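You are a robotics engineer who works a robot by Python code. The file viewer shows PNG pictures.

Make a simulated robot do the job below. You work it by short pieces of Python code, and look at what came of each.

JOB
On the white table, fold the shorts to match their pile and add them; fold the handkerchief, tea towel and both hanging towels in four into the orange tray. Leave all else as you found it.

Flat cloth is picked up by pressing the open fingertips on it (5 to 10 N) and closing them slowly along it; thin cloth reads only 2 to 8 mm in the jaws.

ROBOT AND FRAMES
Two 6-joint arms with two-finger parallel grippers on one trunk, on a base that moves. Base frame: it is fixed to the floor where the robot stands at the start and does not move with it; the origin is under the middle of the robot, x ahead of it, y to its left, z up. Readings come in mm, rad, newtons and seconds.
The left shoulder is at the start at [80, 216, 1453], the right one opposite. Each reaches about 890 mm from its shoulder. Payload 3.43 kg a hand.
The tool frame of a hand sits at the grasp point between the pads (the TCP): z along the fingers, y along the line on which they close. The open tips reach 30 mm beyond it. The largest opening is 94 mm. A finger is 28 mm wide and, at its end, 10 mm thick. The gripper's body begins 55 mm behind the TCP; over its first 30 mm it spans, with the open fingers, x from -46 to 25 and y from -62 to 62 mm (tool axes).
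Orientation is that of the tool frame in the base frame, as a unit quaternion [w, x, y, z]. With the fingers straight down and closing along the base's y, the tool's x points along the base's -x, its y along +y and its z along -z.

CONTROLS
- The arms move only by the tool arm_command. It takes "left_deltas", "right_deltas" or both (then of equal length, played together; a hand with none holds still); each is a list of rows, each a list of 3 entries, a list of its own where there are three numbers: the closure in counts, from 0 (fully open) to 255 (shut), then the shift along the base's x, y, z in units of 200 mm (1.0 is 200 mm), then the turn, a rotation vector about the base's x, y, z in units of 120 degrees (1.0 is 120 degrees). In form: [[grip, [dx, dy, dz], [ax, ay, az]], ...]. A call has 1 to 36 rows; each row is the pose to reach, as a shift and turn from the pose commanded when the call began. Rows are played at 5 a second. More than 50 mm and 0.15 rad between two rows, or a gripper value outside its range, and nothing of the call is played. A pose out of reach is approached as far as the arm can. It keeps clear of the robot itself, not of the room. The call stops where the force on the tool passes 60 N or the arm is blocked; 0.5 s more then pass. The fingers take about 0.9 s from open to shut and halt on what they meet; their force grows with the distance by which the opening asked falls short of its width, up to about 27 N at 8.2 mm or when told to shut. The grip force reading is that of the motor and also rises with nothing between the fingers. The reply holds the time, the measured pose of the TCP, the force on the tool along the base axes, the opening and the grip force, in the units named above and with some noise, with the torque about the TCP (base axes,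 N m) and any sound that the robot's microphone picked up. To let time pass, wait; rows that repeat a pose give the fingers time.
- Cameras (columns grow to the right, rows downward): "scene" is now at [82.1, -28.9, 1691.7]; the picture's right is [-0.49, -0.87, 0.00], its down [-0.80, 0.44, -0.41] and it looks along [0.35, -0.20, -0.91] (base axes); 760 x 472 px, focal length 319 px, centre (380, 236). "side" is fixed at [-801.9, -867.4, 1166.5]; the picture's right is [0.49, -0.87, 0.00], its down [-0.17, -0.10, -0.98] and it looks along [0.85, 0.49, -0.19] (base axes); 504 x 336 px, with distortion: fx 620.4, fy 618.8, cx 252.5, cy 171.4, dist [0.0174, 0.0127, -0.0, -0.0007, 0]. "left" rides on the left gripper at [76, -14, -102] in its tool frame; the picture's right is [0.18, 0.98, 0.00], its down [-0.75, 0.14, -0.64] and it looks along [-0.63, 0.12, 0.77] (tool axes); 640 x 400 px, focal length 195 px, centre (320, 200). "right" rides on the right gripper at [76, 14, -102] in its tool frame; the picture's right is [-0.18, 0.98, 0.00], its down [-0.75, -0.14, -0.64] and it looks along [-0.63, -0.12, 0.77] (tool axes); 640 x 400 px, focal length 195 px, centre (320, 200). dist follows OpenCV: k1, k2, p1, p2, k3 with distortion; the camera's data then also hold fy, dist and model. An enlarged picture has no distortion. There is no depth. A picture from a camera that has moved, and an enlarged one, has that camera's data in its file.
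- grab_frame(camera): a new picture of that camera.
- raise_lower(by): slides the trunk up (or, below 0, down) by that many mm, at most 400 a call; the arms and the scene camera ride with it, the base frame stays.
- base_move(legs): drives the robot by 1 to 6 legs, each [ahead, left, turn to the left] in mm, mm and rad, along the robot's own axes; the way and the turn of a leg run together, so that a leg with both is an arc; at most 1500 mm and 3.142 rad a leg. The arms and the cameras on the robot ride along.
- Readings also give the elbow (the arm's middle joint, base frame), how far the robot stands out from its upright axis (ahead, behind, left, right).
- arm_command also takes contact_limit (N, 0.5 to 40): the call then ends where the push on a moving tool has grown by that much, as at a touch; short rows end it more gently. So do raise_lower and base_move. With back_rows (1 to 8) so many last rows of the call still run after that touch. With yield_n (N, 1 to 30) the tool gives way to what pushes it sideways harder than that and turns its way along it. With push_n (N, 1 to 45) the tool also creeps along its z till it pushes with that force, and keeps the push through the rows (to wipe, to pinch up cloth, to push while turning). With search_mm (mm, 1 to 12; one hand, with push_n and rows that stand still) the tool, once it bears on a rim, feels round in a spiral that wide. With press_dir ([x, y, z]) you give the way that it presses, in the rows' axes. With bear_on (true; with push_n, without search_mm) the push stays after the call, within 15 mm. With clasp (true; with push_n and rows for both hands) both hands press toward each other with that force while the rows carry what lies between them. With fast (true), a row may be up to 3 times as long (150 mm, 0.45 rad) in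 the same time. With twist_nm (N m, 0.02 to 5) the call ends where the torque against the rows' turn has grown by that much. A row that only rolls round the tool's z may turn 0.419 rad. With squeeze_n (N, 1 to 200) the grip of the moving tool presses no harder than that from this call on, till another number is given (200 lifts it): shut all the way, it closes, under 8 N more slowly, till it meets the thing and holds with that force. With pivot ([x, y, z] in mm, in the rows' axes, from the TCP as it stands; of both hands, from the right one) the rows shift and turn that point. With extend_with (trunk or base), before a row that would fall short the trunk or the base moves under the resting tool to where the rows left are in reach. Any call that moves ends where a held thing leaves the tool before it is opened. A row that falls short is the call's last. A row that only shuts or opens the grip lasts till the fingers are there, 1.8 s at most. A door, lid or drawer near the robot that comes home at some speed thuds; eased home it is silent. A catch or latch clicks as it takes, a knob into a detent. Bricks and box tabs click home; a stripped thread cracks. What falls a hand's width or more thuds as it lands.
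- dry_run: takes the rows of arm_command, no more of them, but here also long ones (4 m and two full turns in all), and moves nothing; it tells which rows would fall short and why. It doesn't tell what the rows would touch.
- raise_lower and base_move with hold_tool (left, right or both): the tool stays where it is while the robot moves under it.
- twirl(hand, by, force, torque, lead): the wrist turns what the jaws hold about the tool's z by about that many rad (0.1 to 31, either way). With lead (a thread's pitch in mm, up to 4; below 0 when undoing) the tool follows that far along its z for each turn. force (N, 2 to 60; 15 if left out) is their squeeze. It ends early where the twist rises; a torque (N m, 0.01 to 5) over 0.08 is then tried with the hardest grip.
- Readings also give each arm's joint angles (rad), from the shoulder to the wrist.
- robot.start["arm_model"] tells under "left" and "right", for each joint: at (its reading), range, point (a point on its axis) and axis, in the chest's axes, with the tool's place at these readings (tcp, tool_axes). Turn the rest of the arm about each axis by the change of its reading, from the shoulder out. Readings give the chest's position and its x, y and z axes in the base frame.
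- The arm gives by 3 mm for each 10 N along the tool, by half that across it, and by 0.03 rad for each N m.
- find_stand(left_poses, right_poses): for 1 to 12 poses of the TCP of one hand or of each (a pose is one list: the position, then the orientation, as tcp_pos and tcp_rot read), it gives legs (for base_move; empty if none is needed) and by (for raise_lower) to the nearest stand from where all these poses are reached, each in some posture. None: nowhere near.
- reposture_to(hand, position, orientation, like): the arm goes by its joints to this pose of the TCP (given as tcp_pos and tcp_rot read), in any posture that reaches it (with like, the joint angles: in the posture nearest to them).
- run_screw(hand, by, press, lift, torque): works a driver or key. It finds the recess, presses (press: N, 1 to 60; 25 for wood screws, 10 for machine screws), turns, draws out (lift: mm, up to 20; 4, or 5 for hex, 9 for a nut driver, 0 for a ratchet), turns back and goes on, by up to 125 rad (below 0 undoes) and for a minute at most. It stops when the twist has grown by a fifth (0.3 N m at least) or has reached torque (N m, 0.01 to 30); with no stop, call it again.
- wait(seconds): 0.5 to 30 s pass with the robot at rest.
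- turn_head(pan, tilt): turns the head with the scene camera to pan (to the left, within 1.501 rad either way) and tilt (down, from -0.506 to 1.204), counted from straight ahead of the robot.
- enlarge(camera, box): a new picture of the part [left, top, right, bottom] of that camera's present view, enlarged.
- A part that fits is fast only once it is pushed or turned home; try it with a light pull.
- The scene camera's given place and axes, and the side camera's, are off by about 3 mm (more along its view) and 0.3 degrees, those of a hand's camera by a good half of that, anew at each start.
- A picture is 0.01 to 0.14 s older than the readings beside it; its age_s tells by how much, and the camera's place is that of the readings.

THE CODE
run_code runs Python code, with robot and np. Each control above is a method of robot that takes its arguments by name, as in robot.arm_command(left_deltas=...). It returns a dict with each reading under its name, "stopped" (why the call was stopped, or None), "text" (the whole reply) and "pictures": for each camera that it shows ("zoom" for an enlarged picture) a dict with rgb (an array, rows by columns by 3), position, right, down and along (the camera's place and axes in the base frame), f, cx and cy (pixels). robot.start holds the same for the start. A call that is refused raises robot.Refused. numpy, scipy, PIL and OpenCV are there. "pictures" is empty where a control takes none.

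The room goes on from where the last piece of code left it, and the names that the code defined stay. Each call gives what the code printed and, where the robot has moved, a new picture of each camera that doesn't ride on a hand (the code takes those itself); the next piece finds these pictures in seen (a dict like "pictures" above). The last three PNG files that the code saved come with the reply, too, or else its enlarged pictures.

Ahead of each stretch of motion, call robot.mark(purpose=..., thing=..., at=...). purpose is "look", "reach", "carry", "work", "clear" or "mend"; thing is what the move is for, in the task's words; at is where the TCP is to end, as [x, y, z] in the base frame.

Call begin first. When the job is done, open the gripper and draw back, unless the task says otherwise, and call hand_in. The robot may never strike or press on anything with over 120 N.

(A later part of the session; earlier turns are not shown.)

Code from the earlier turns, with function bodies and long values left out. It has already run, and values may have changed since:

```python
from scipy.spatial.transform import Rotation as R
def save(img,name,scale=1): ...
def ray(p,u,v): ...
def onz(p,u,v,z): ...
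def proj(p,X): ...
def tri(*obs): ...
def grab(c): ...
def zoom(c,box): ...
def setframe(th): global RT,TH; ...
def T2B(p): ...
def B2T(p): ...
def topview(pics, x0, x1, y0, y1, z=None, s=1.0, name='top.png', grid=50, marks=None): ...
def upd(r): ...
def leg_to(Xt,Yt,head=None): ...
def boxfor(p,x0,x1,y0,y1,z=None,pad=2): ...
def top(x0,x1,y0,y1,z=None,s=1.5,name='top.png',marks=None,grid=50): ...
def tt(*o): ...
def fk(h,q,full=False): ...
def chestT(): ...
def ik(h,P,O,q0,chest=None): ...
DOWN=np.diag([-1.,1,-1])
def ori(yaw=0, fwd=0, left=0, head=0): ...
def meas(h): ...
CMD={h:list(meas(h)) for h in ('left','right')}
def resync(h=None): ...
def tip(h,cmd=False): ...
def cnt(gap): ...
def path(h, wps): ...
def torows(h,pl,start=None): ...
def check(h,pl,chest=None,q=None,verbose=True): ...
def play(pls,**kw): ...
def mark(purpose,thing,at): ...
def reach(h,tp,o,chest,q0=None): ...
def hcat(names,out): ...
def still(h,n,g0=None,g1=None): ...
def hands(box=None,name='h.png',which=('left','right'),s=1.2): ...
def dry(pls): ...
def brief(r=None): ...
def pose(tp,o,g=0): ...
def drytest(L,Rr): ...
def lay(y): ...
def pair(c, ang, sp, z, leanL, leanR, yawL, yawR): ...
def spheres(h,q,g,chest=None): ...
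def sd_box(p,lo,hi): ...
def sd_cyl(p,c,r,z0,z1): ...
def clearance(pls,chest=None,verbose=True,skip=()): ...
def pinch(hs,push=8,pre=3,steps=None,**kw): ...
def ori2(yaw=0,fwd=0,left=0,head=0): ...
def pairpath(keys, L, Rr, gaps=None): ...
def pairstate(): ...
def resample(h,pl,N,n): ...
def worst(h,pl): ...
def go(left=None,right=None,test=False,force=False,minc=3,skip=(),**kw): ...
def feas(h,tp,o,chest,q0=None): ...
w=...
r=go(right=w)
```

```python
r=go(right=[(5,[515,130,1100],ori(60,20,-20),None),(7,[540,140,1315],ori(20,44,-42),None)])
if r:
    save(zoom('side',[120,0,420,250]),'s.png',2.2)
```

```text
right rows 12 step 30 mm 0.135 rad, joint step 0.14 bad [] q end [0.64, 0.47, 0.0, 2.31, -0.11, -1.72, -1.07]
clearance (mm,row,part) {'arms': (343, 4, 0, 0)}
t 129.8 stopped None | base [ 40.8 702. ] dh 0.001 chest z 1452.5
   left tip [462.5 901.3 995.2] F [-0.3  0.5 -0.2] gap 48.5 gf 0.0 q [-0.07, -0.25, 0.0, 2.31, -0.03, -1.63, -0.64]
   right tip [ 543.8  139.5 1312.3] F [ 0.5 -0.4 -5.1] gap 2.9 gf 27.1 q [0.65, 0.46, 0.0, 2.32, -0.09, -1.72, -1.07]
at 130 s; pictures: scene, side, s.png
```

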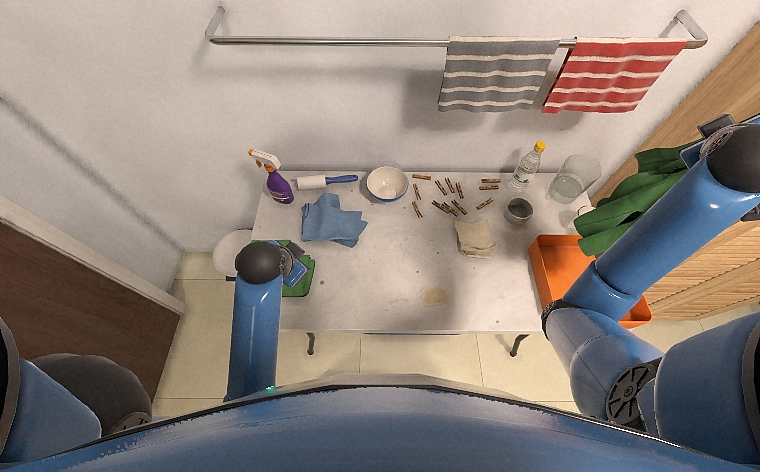

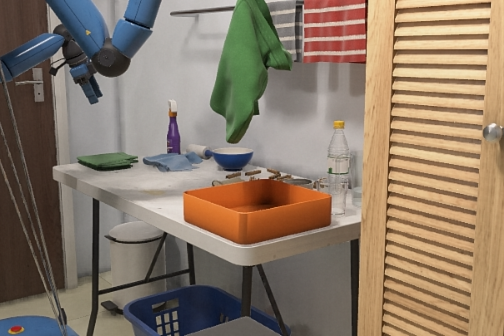

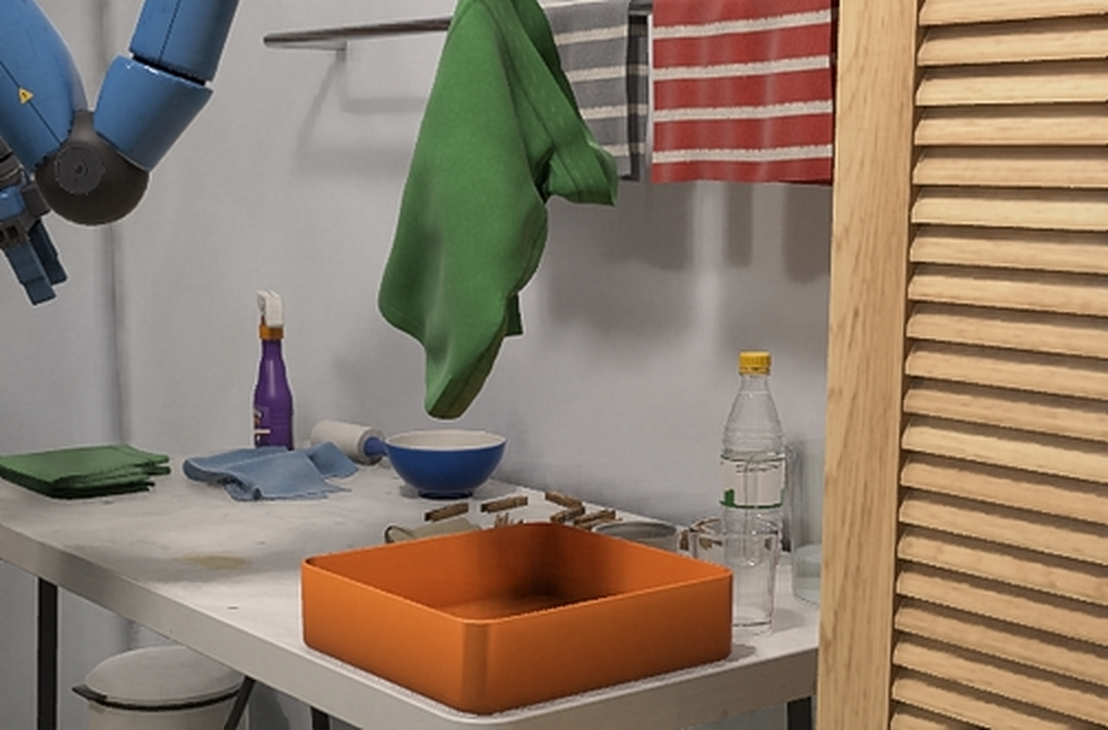

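```python
sa=zoom('side',[190,0,310,150]); save(sa,'a.png',2.2); print(sa['rgb'].shape)
sb=zoom('scene',[560,120,740,270]); save(sb,'b.png',1.6)
hp=hands(which=['right'],s=1.5)
```

```text
(332, 504, 3)
at 134 s; pictures: a.png, b.png, h.png
```

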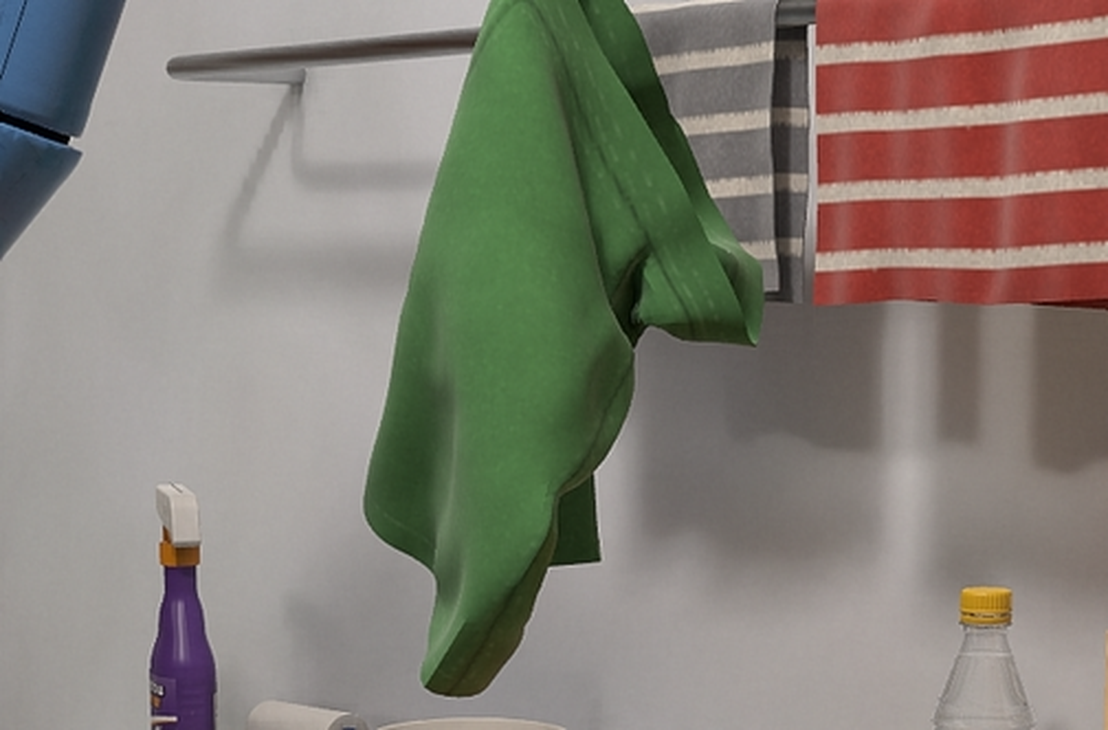

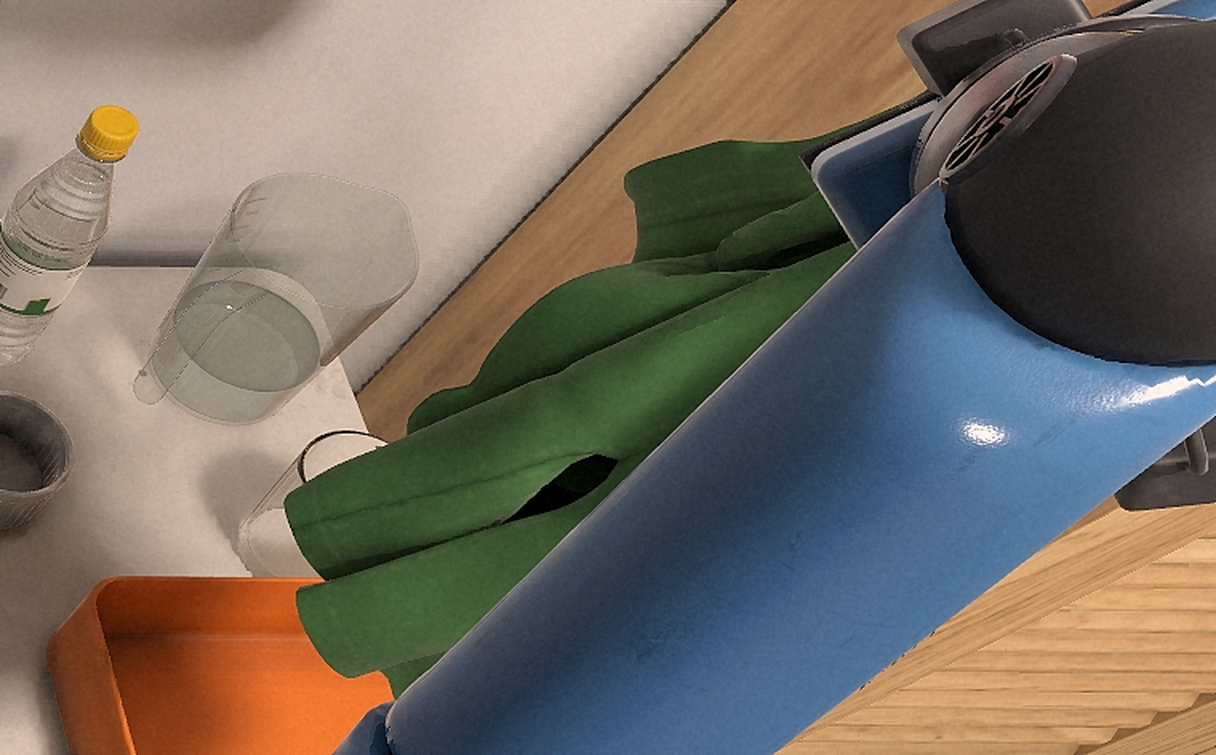

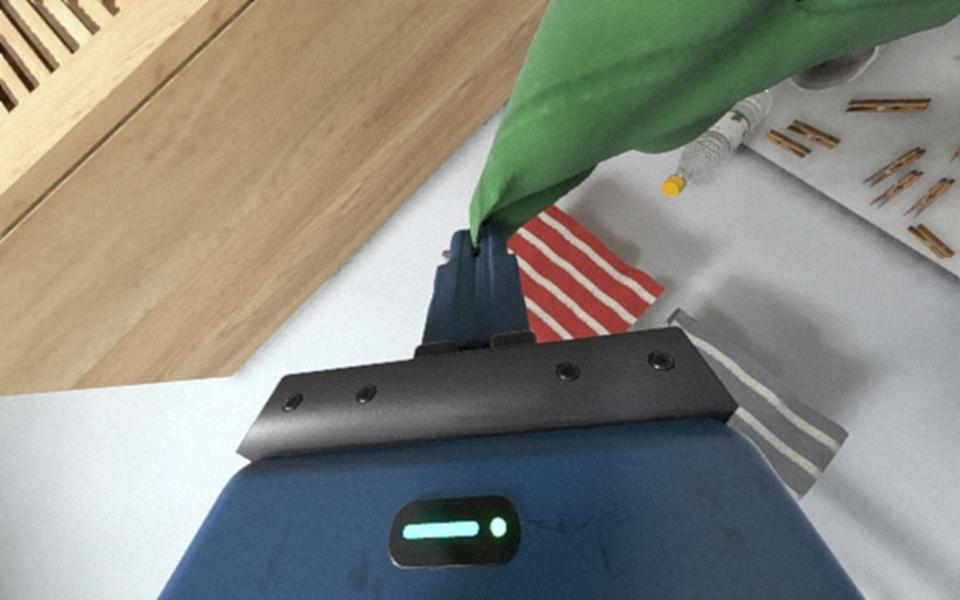

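```python
W2,e=tt((sa,755/2.2,345/2.2),(sb,625/1.6,182/1.6)); print(W2,e,W2-tip('right'))
print('seam inner',tt((sa,650/2.2,325/2.2),(sb,634/1.6,262/1.6)))
print('lowest',B2T(onz(sa,450/2.2,695/2.2,900)))
P0,O0=CMD['right']
def rz(a): return R.from_euler('z',a,degrees=True).as_matrix()
w=[(4,[560,250,1300],rz(25)@O0,None),(9,[570,560,1215],rz(90)@O0,None)]
mark('carry','shorts',[555,545,1230])
r=go(right=w,test=True)
```

```text
[ 660.1   97.  1127.1] [20.2, 20.2] [ 116.3  -42.5 -185.2]
seam inner (array([ 606.4,  119.3, 1135.9]), [18.2, 18.2])
lowest [617.  337.4 900. ]
right rows 13 step 39 mm 0.126 rad, joint step 0.11 bad [] q end [0.24, 0.15, 0.0, 2.33, 0.87, -1.69, -1.67]
clearance (mm,row,part) {'arms': (317, 12, 0, 0)}
DRY: every row is in reach
at 134 s; pictures: scene, side
```

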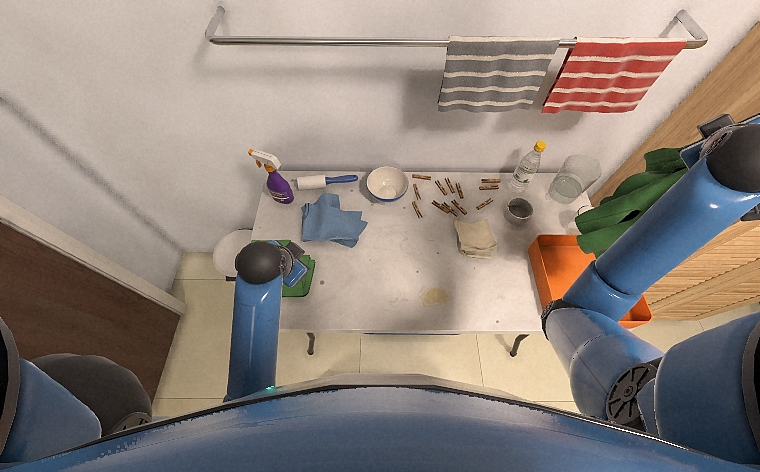

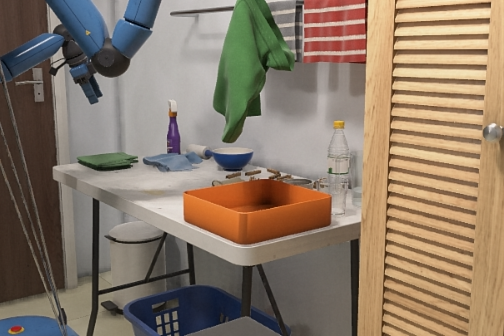

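```python
w=[(5,[560,250,1300],rz(25)@O0,None),(12,[560,540,1215],rz(105)@O0,None)]
mark('carry','shorts',[548,518,1230])
r=go(right=w,left=[(17,[540,830,1020],ori2(0,55,0,-65),60)])
if r:
    upd(robot.wait(seconds=2))
    sa=zoom('side',[60,0,280,170]); save(sa,'a.png',2.2)
    sb=zoom('scene',[330,110,560,330]); save(sb,'b.png',1.6)
    hp=hands(s=1.3)
```

```text
left rows 17 step 6 mm 0.051 rad, joint step 0.06 bad [] q end [0.25, -0.01, 0.0, 1.9, 0.94, -1.61, -1.21]
right rows 17 step 26 mm 0.116 rad, joint step 0.11 bad [] q end [0.35, 0.26, 0.0, 2.18, 1.13, -1.86, -1.85]
clearance (mm,row,part) {'arms': (323, 16, 6, 6)}
t 138.5 stopped None | base [ 40.8 702. ] dh 0.001 chest z 1452.6
   left tip [ 544.3  830.3 1017.8] F [ 1.1  0.2 -1.7] gap 58.6 gf 0.1 q [0.25, 0.01, 0.0, 1.88, 0.93, -1.61, -1.2]
   right tip [ 564.   540.1 1212.8] F [ 2.3 -0.4 -2.5] gap 2.9 gf 26.5 q [0.35, 0.26, 0.0, 2.16, 1.12, -1.86, -1.85]
at 142 s; pictures: scene, side, a.png, b.png, h.png
```

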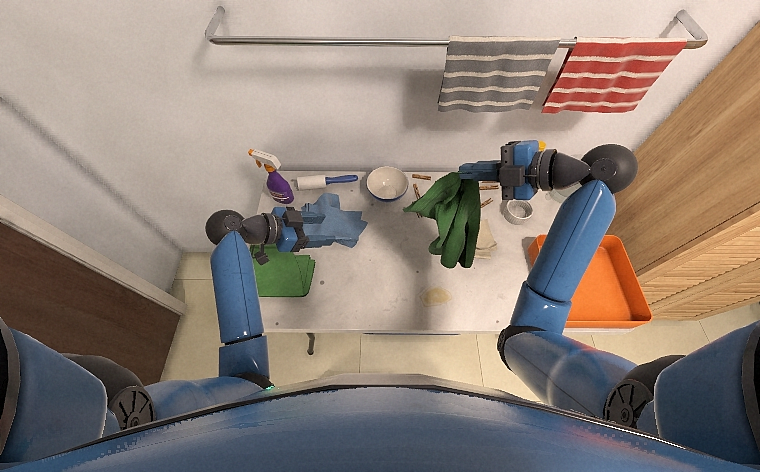

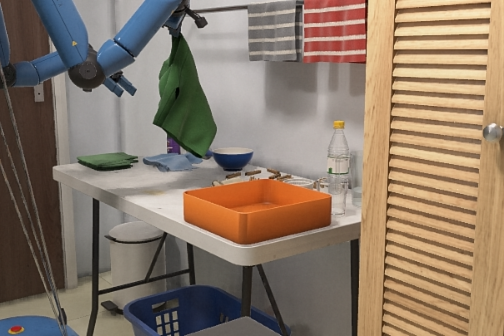

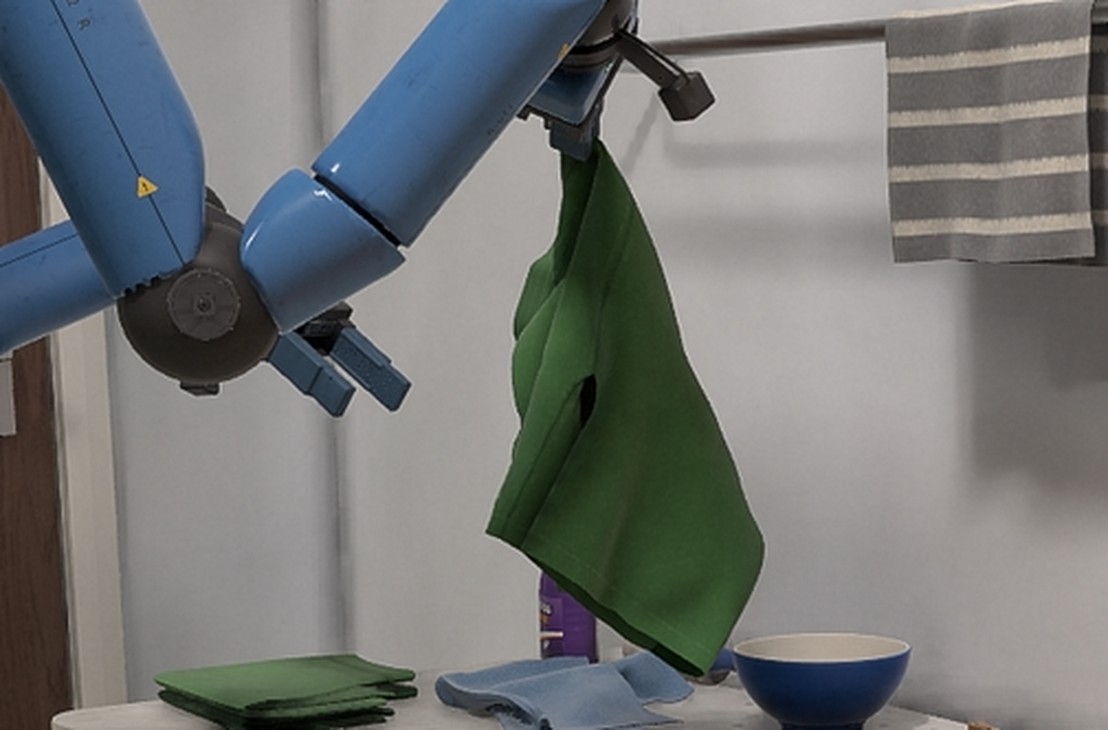

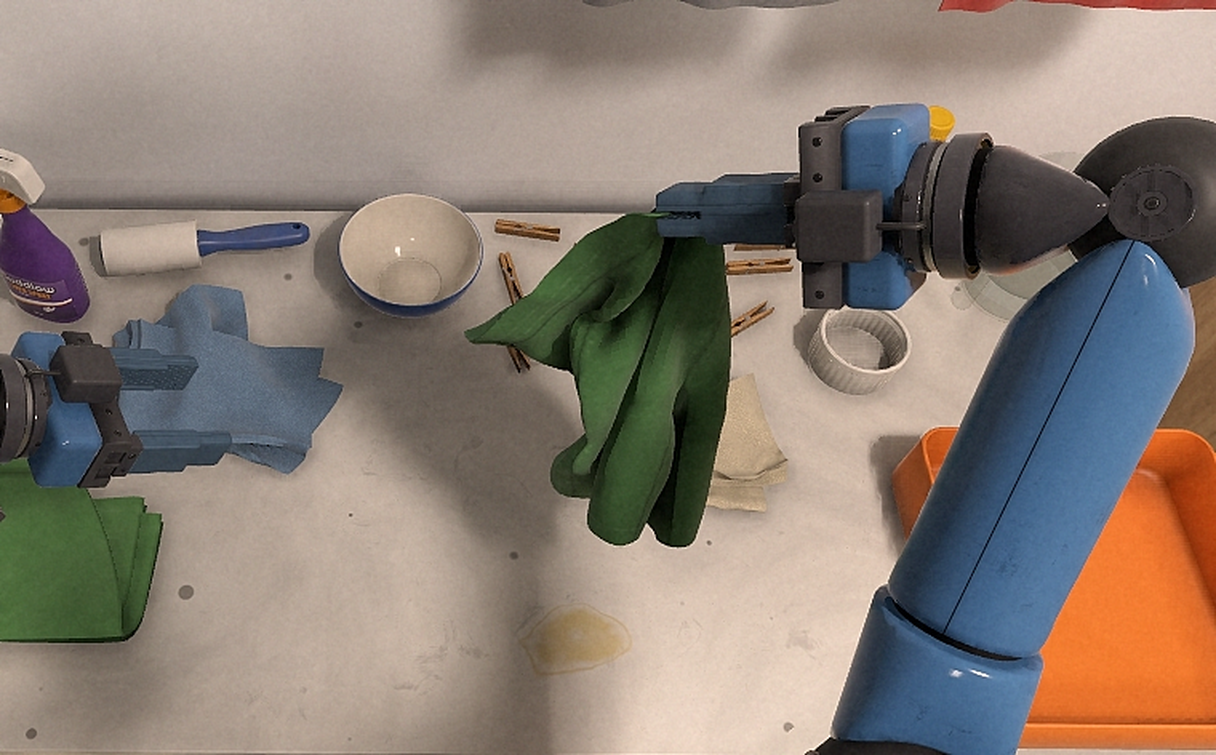

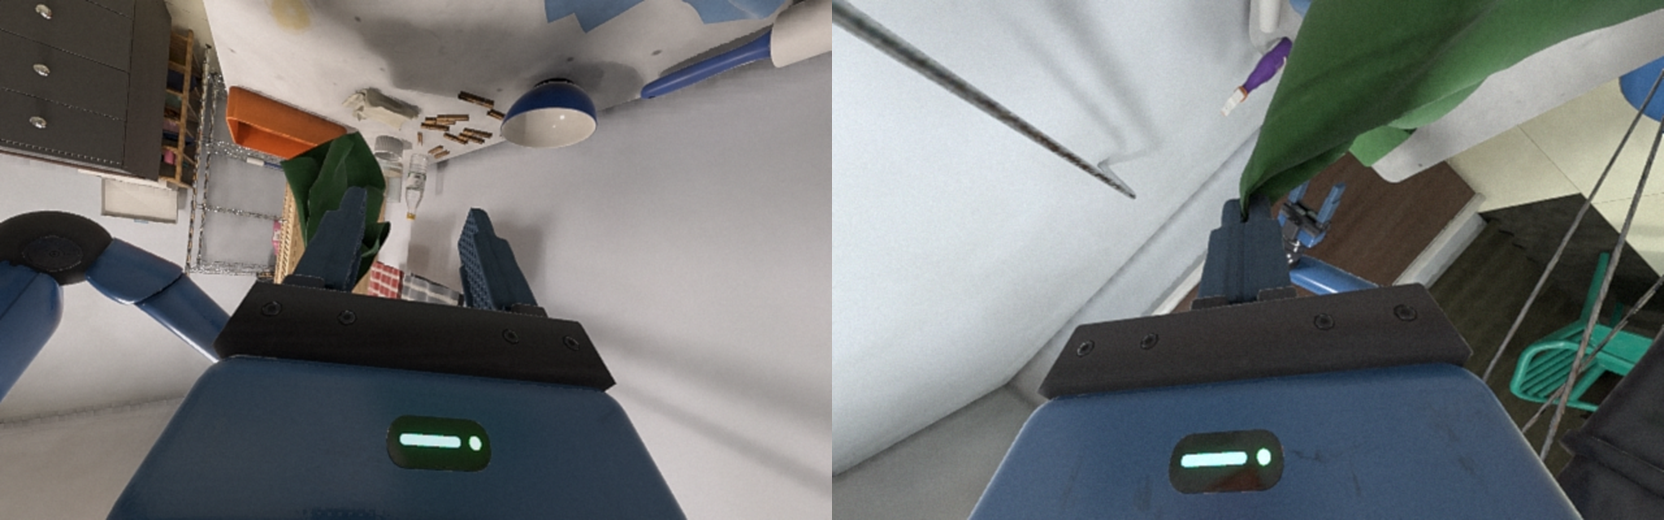

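```python
sb=zoom('scene',[385,160,495,230]); sl=zoom('left',[230,120,370,230]); sr=zoom('right',[360,60,500,150])
save(sb,'b.png',1.5); save(sl,'l.png',1.5); save(sr,'r.png',1.5)
print(sl['rgb'].shape, sr['rgb'].shape)
```

```text
(400, 640, 3) (400, 640, 3)
at 145 s; pictures: b.png, l.png, r.png
```

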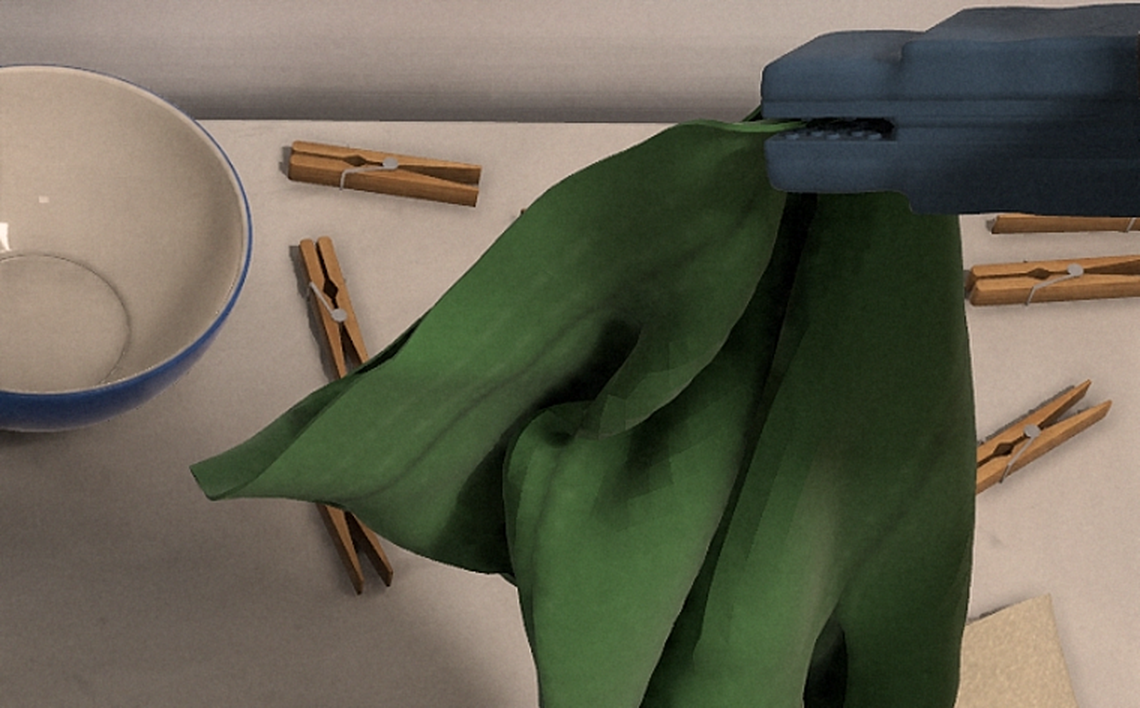

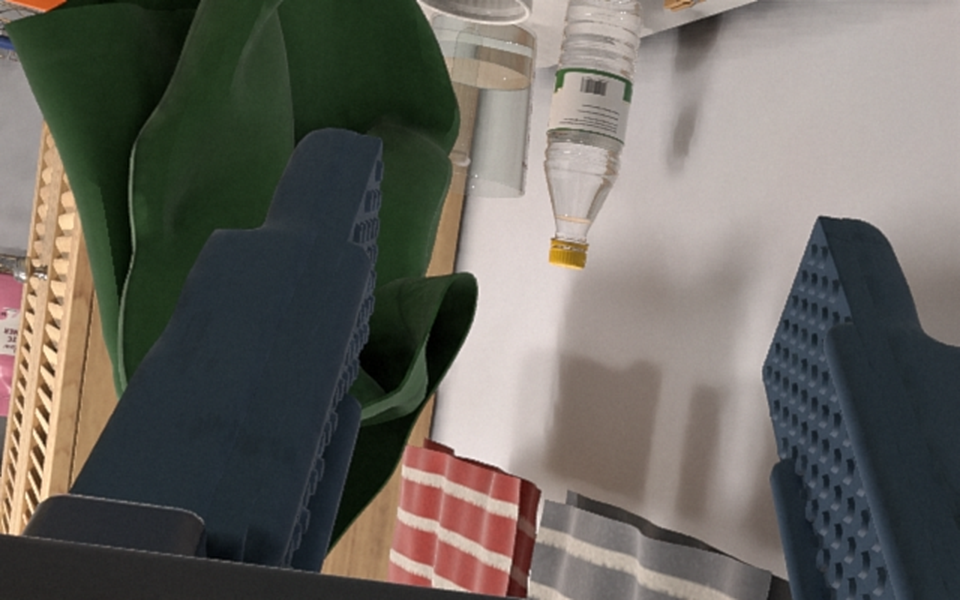

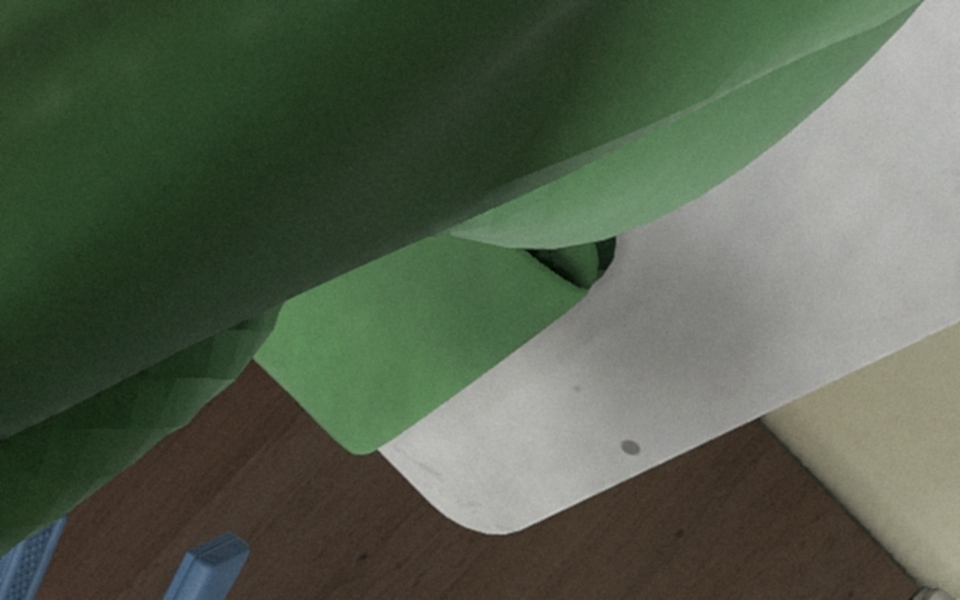

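```python
W2,e=tt((sb,200/1.5,482/1.5),(sl,462/1.5,275/1.5)); print('W2',W2,e)
print('band',tt((sb,345/1.5,382/1.5),(sl,425/1.5,395/1.5)))
print('seam',tt((sb,340/1.5,507/1.5),(sl,392/1.5,281/1.5)))
def epi(pa,u,v,pb,ds):
    o,d=ray(pa,u,v); return [(B2T(o+d*t).round(),proj(pb,o+d*t)) for t in ds]
for uv in [(345,382),(340,507),(280,455),(430,310)]:
    print(uv,[(a.tolist(),(b*1.5).round().tolist()) for a,b in epi(sb,uv[0]/1.5,uv[1]/1.5,sl,[740,760,780,800])])
print(meas('left')[1])
```

```text
W2 [ 611.7  640.3 1012.1] [2.5, 2.5]
band (array([ 616.2,  607.7, 1053.1]), [0.1, 0.1])
seam (array([ 601.2,  605.4, 1016.3]), [2.4, 2.4])
(345, 382) [([576.0, 616.0, 1107.0], [300.0, 543.0]), ([588.0, 613.0, 1091.0], [338.0, 497.0]), ([600.0, 611.0, 1075.0], [375.0, 453.0]), ([611.0, 609.0, 1059.0], [411.0, 411.0])]
(340, 507) [([553.0, 616.0, 1091.0], [237.0, 491.0]), ([564.0, 614.0, 1074.0], [277.0, 443.0]), ([575.0, 612.0, 1058.0], [315.0, 397.0]), ([587.0, 609.0, 1042.0], [352.0, 352.0])]
(280, 455) [([564.0, 630.0, 1096.0], [278.0, 518.0]), ([575.0, 628.0, 1080.0], [319.0, 469.0]), ([587.0, 626.0, 1064.0], [358.0, 423.0]), ([598.0, 624.0, 1048.0], [396.0, 378.0])]
(430, 310) [([587.0, 597.0, 1119.0], [312.0, 565.0]), ([599.0, 594.0, 1103.0], [348.0, 522.0]), ([612.0, 591.0, 1088.0], [383.0, 481.0]), ([624.0, 589.0, 1072.0], [417.0, 441.0])]
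[[-0.2  0.9  0.3]
 [ 0.5  0.4 -0.7]
 [-0.8 -0.  -0.6]]
at 145 s; pictures: none, as the robot has not moved
```

```python
mark('reach','shorts',[608,636,1030])
oL=ori2(-90,0,-80,-4)
r=go(left=[(6,[603,730,1040],ori2(-90,4,-74,-4),50),(4,[610,660,1034],oL,46)])
if r:
    sb=zoom('scene',[365,160,475,230]); sl=zoom('left',[230,110,410,230]); save(sb,'b.png',1.3); save(sl,'l.png',1.5)
```

```text
left rows 10 step 23 mm 0.092 rad, joint step 0.12 bad [] q end [-0.05, 0.46, 0.0, 1.01, 1.4, -1.57, -1.67]
clearance (mm,row,part) {'arms': (205, 9, 6, 6)}
t 147.4 stopped None | base [ 40.8 701.9] dh 0.001 chest z 1452.6
   left tip [ 614.3  659.5 1032.4] F [ 2.9  1.  -2.9] gap 46.6 gf 0.1 q [-0.05, 0.48, 0.0, 0.98, 1.39, -1.57, -1.68]
   right tip [ 563.9  539.7 1212.6] F [ 1.9 -0.3 -2.1] gap 2.9 gf 26.8 q [0.35, 0.26, 0.0, 2.16, 1.12, -1.86, -1.85]
at 147 s; pictures: scene, side, b.png, l.png
```

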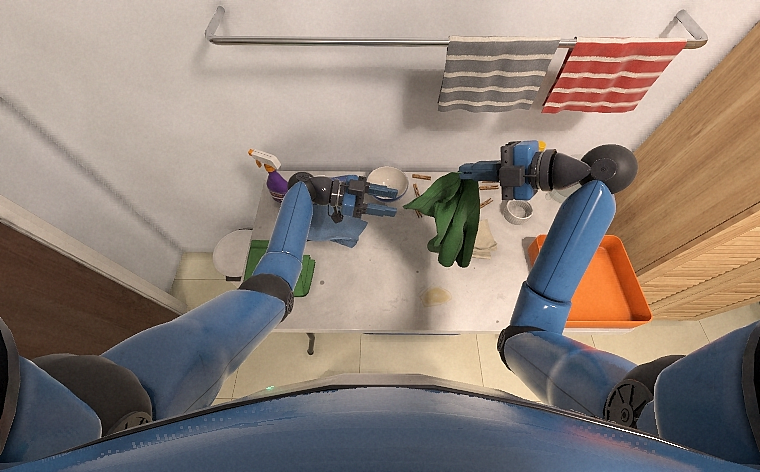

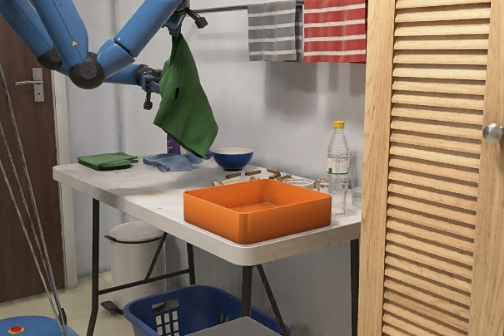

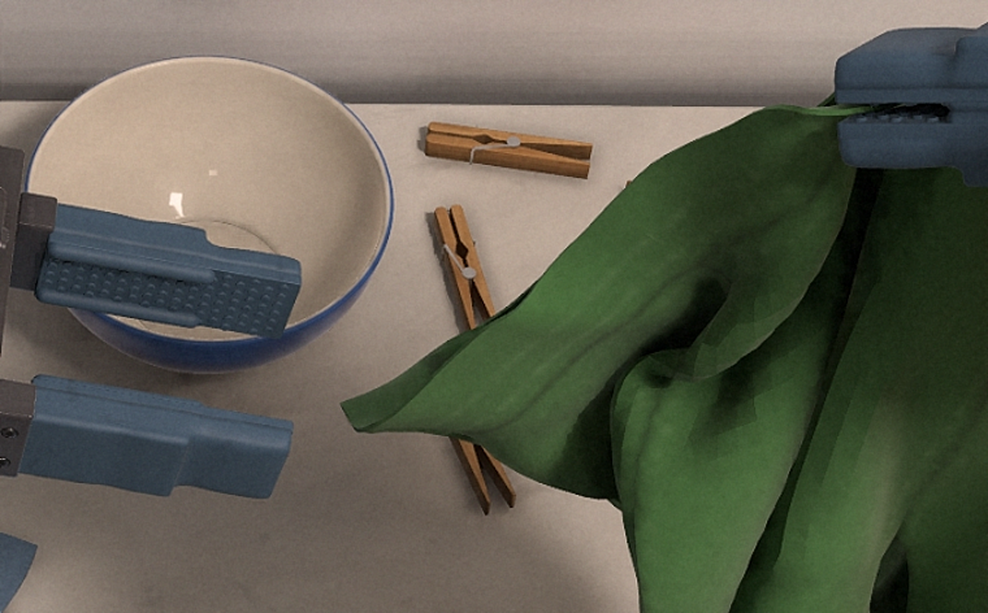

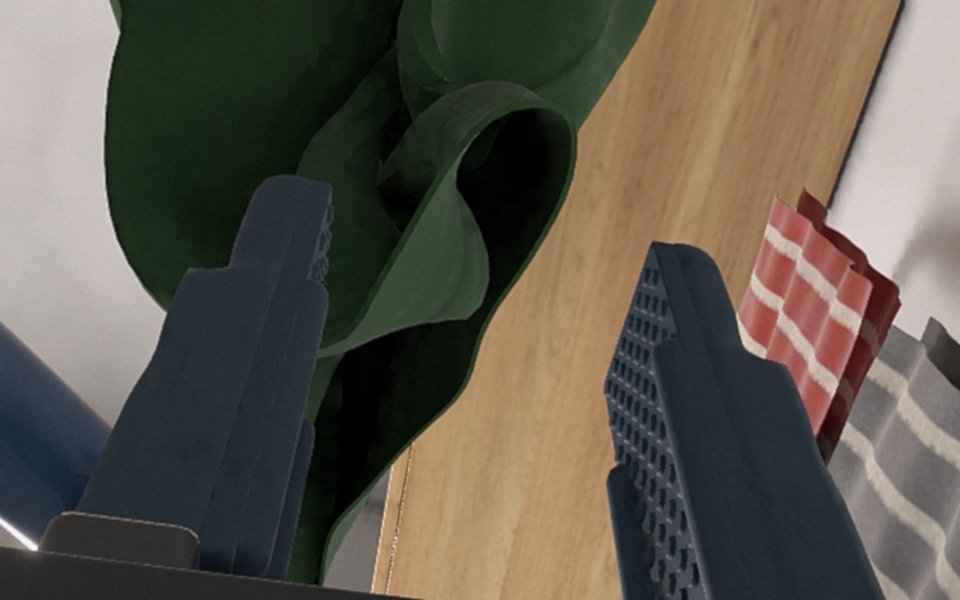

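```python
W2,e=tt((sb,348/1.3,416/1.3),(sl,545/1.5,103/1.5)); print('W2',W2,e)
tp=np.array([W2[0]-4,W2[1]-34,W2[2]+12]); print(tp)
r=go(left=[(5,tp,oL,46),(1,None,None,24),(2,None,None,0)])
if r:
    sb=zoom('scene',[365,160,495,240]); sl=zoom('left',[230,110,410,230]); save(sb,'b.png',1.3); save(sl,'l.png',1.5)
```

```text
W2 [ 619.1  640.7 1006.7] [0.2, 0.2]
[ 615.1  606.7 1018.7]
left rows 8 step 19 mm 0.000 rad, joint step 0.04 bad [] q end [-0.15, 0.52, 0.0, 0.87, 1.41, -1.46, -1.74]
clearance (mm,row,part) {'arms': (190, 4, 6, 6)}
t 156.5 stopped None | base [ 40.7 702. ] dh 0.001 chest z 1452.6
   left tip [ 619.3  607.1 1016.4] F [ 3.6 -1.3 -2.3] gap 6.5 gf 14.1 q [-0.15, 0.54, 0.0, 0.83, 1.41, -1.46, -1.76]
   right tip [ 564.   539.7 1212.6] F [ 2.1 -0.6 -2.5] gap 2.9 gf 27.1 q [0.35, 0.26, 0.0, 2.16, 1.12, -1.86, -1.85]
at 157 s; pictures: scene, side, b.png, l.png
```

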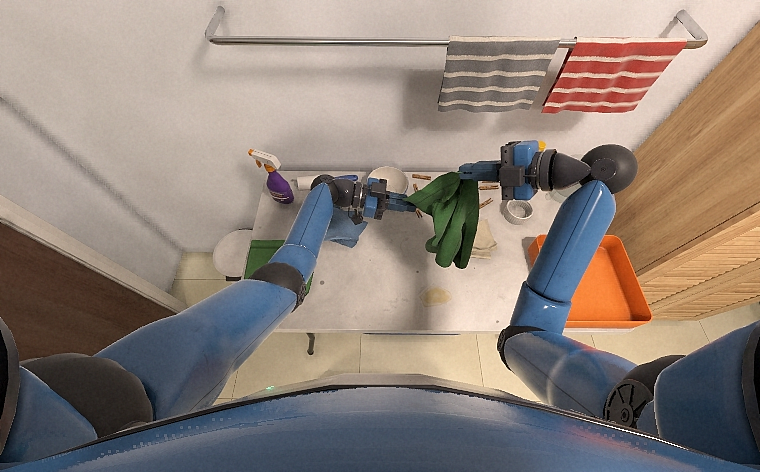

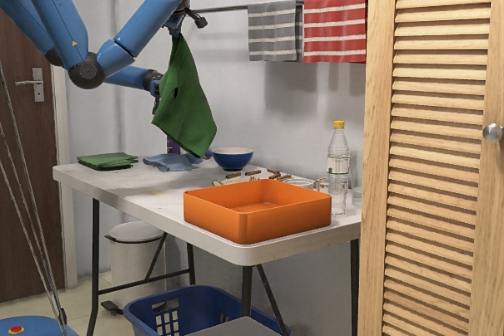

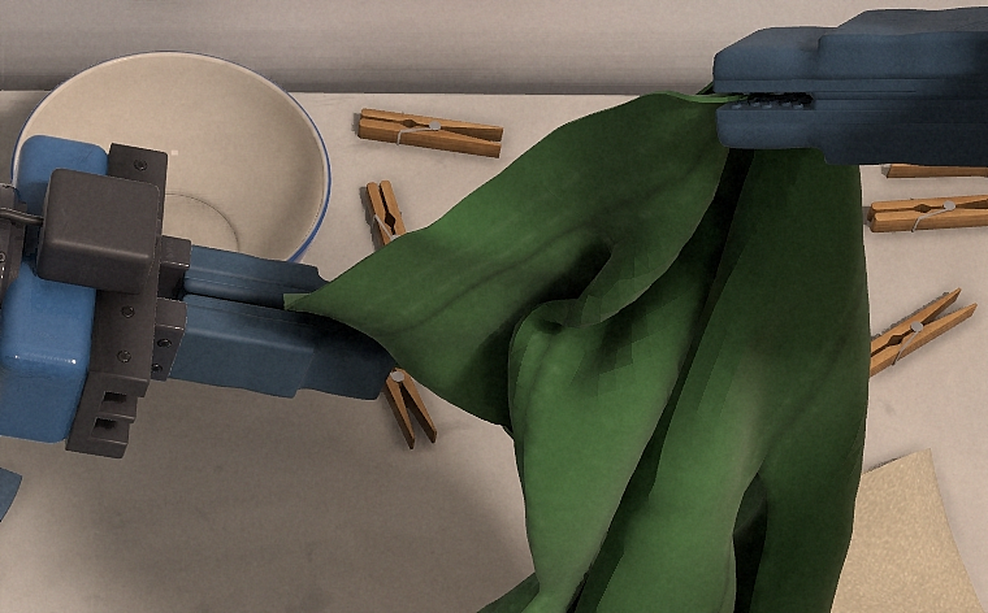

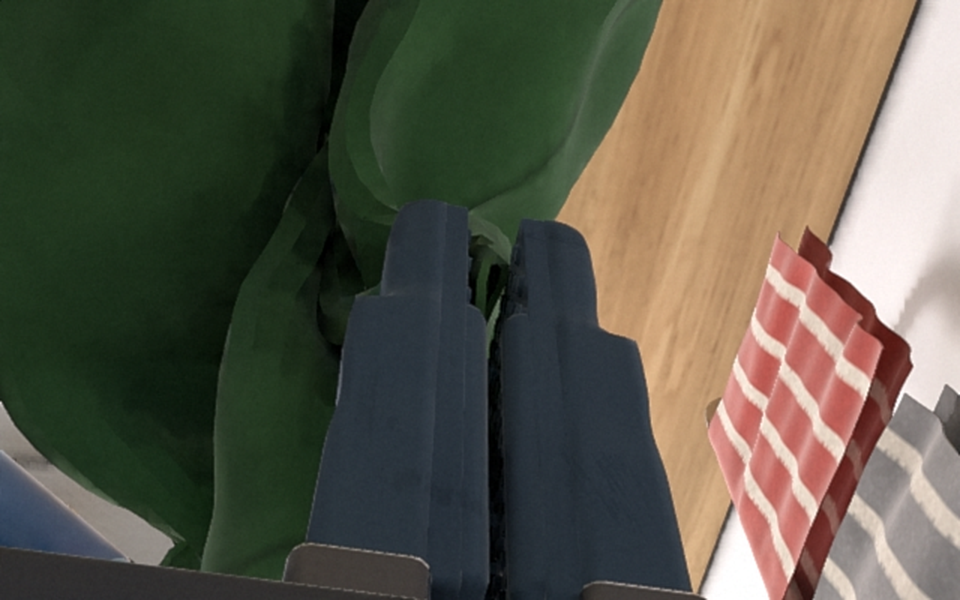

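```python
def ori3(yaw=0,left=0,fwd=0,head=0):
    return (R.from_euler('z',head,degrees=True)*R.from_euler('y',-fwd,degrees=True)*R.from_euler('x',left,degrees=True)*R.from_euler('z',yaw,degrees=True)).as_matrix()@DOWN
print(np.round(meas('right')[1],2).tolist())
mark('work','shorts',[585,790,1150])
r=go(left=[(6,[612,700,1070],ori3(-90,-52,14),None),(7,[600,778,1130],ori3(-90,-22,32),None)],
     right=[(13,[600,543,1142],ori3(90,40,32),None)])
if r:
    upd(robot.wait(seconds=1.5))
    sa=zoom('side',[60,20,280,190]); save(sa,'a.png',2.2)
    sb=zoom('scene',[290,130,500,290]); save(sb,'b.png',1.6)
    hp=hands(s=1.3)
```

```text
[[0.68, -0.6, 0.42], [-0.62, -0.17, 0.77], [-0.39, -0.78, -0.49]]
left rows 13 step 20 mm 0.093 rad, joint step 0.23 bad [] q end [-0.14, 0.24, 0.0, 2.15, 0.31, -1.77, -1.38]
right rows 13 step 6 mm 0.033 rad, joint step 0.02 bad [] q end [0.24, 0.27, 0.0, 2.03, 0.84, -1.82, -1.6]
clearance (mm,row,part) {'arms': (181, 4, 6, 6)}
t 159.6 stopped None | base [ 40.7 702. ] dh 0.001 chest z 1452.6
   left tip [ 604.1  777.  1127.8] F [ 1.3 -4.8 -3. ] gap 6.5 gf 13.0 q [-0.14, 0.25, 0.0, 2.13, 0.3, -1.77, -1.39]
   right tip [ 604.2  544.  1140.2] F [-1.3  4.6 -1.3] gap 2.9 gf 26.7 q [0.24, 0.27, 0.0, 2.01, 0.84, -1.81, -1.6]
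at 162 s; pictures: scene, side, a.png, b.png, h.png
```

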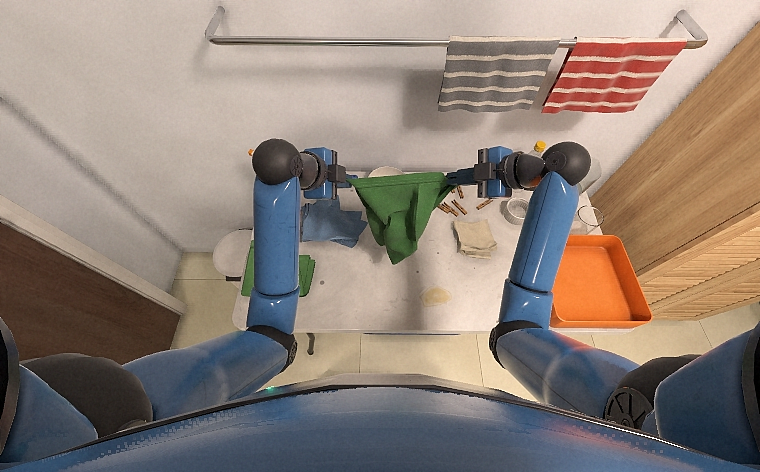

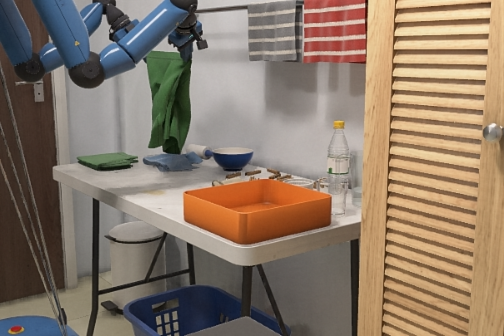

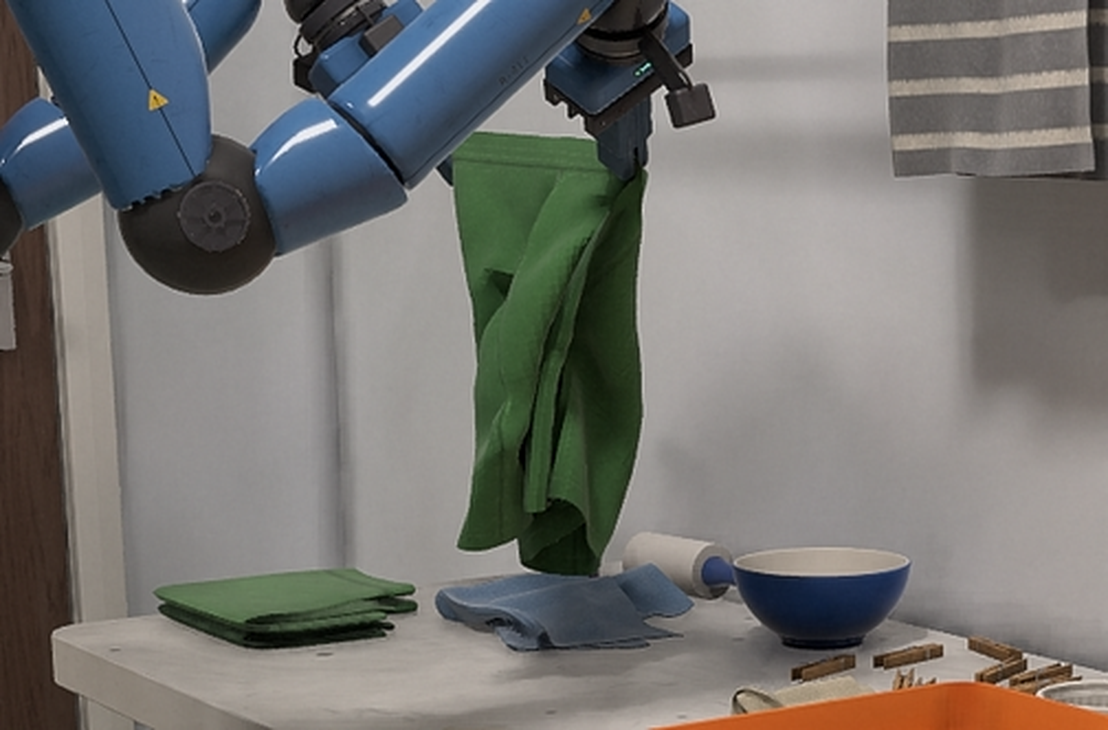

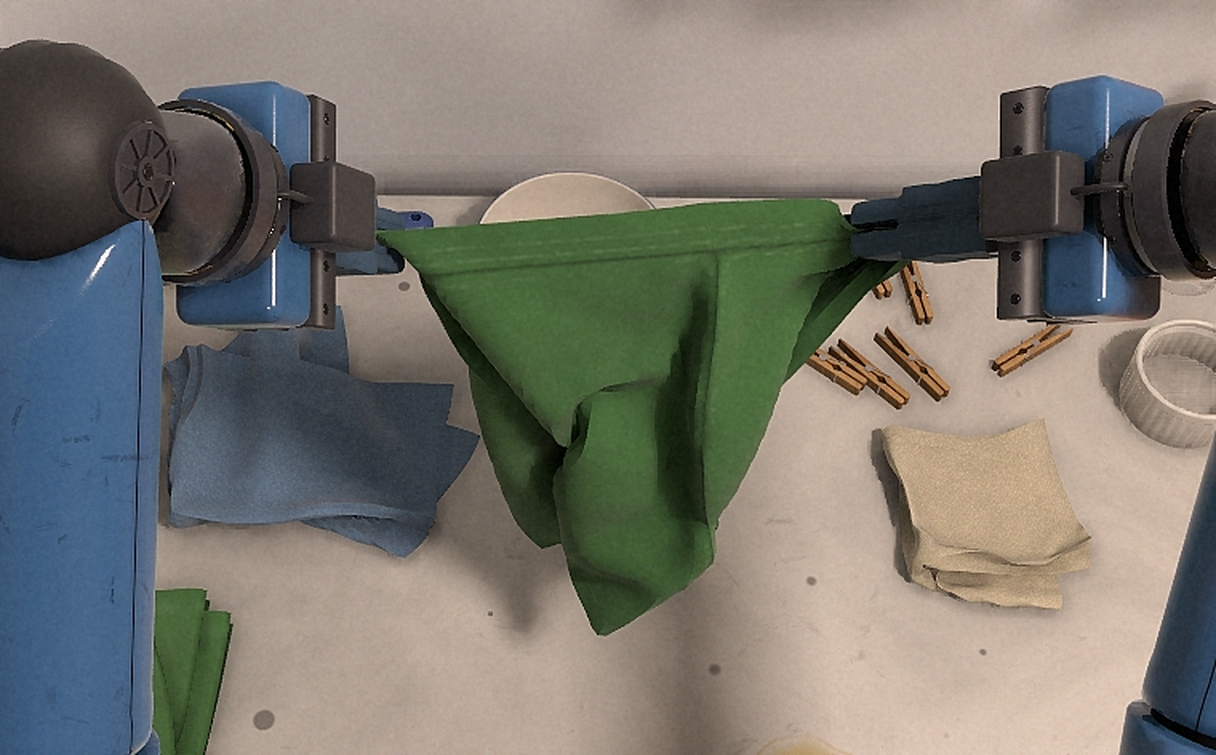

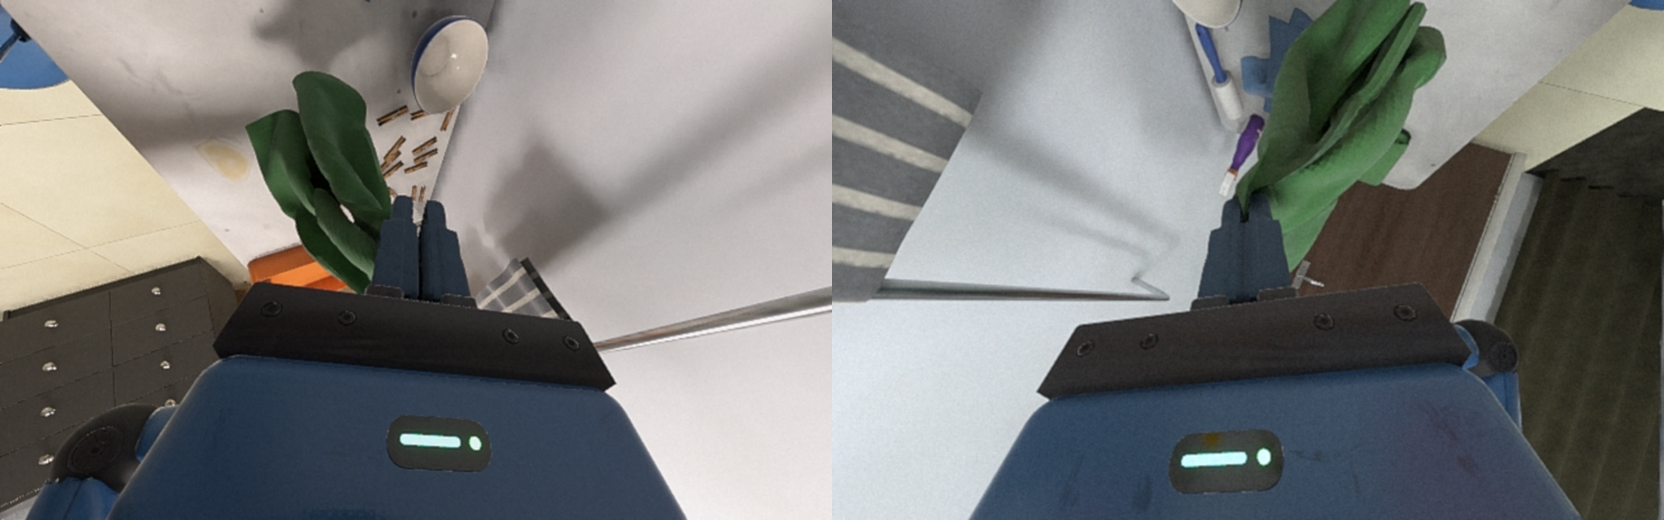

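```python
sb=zoom('scene',[345,165,455,270]); save(sb,'b.png',2.0)
sa=zoom('side',[135,45,205,160]); save(sa,'a.png',2.6)
sr=zoom('right',[300,0,500,200]); save(sr,'r.png',1.6)
```

```text
at 162 s; pictures: b.png, a.png, r.png
```

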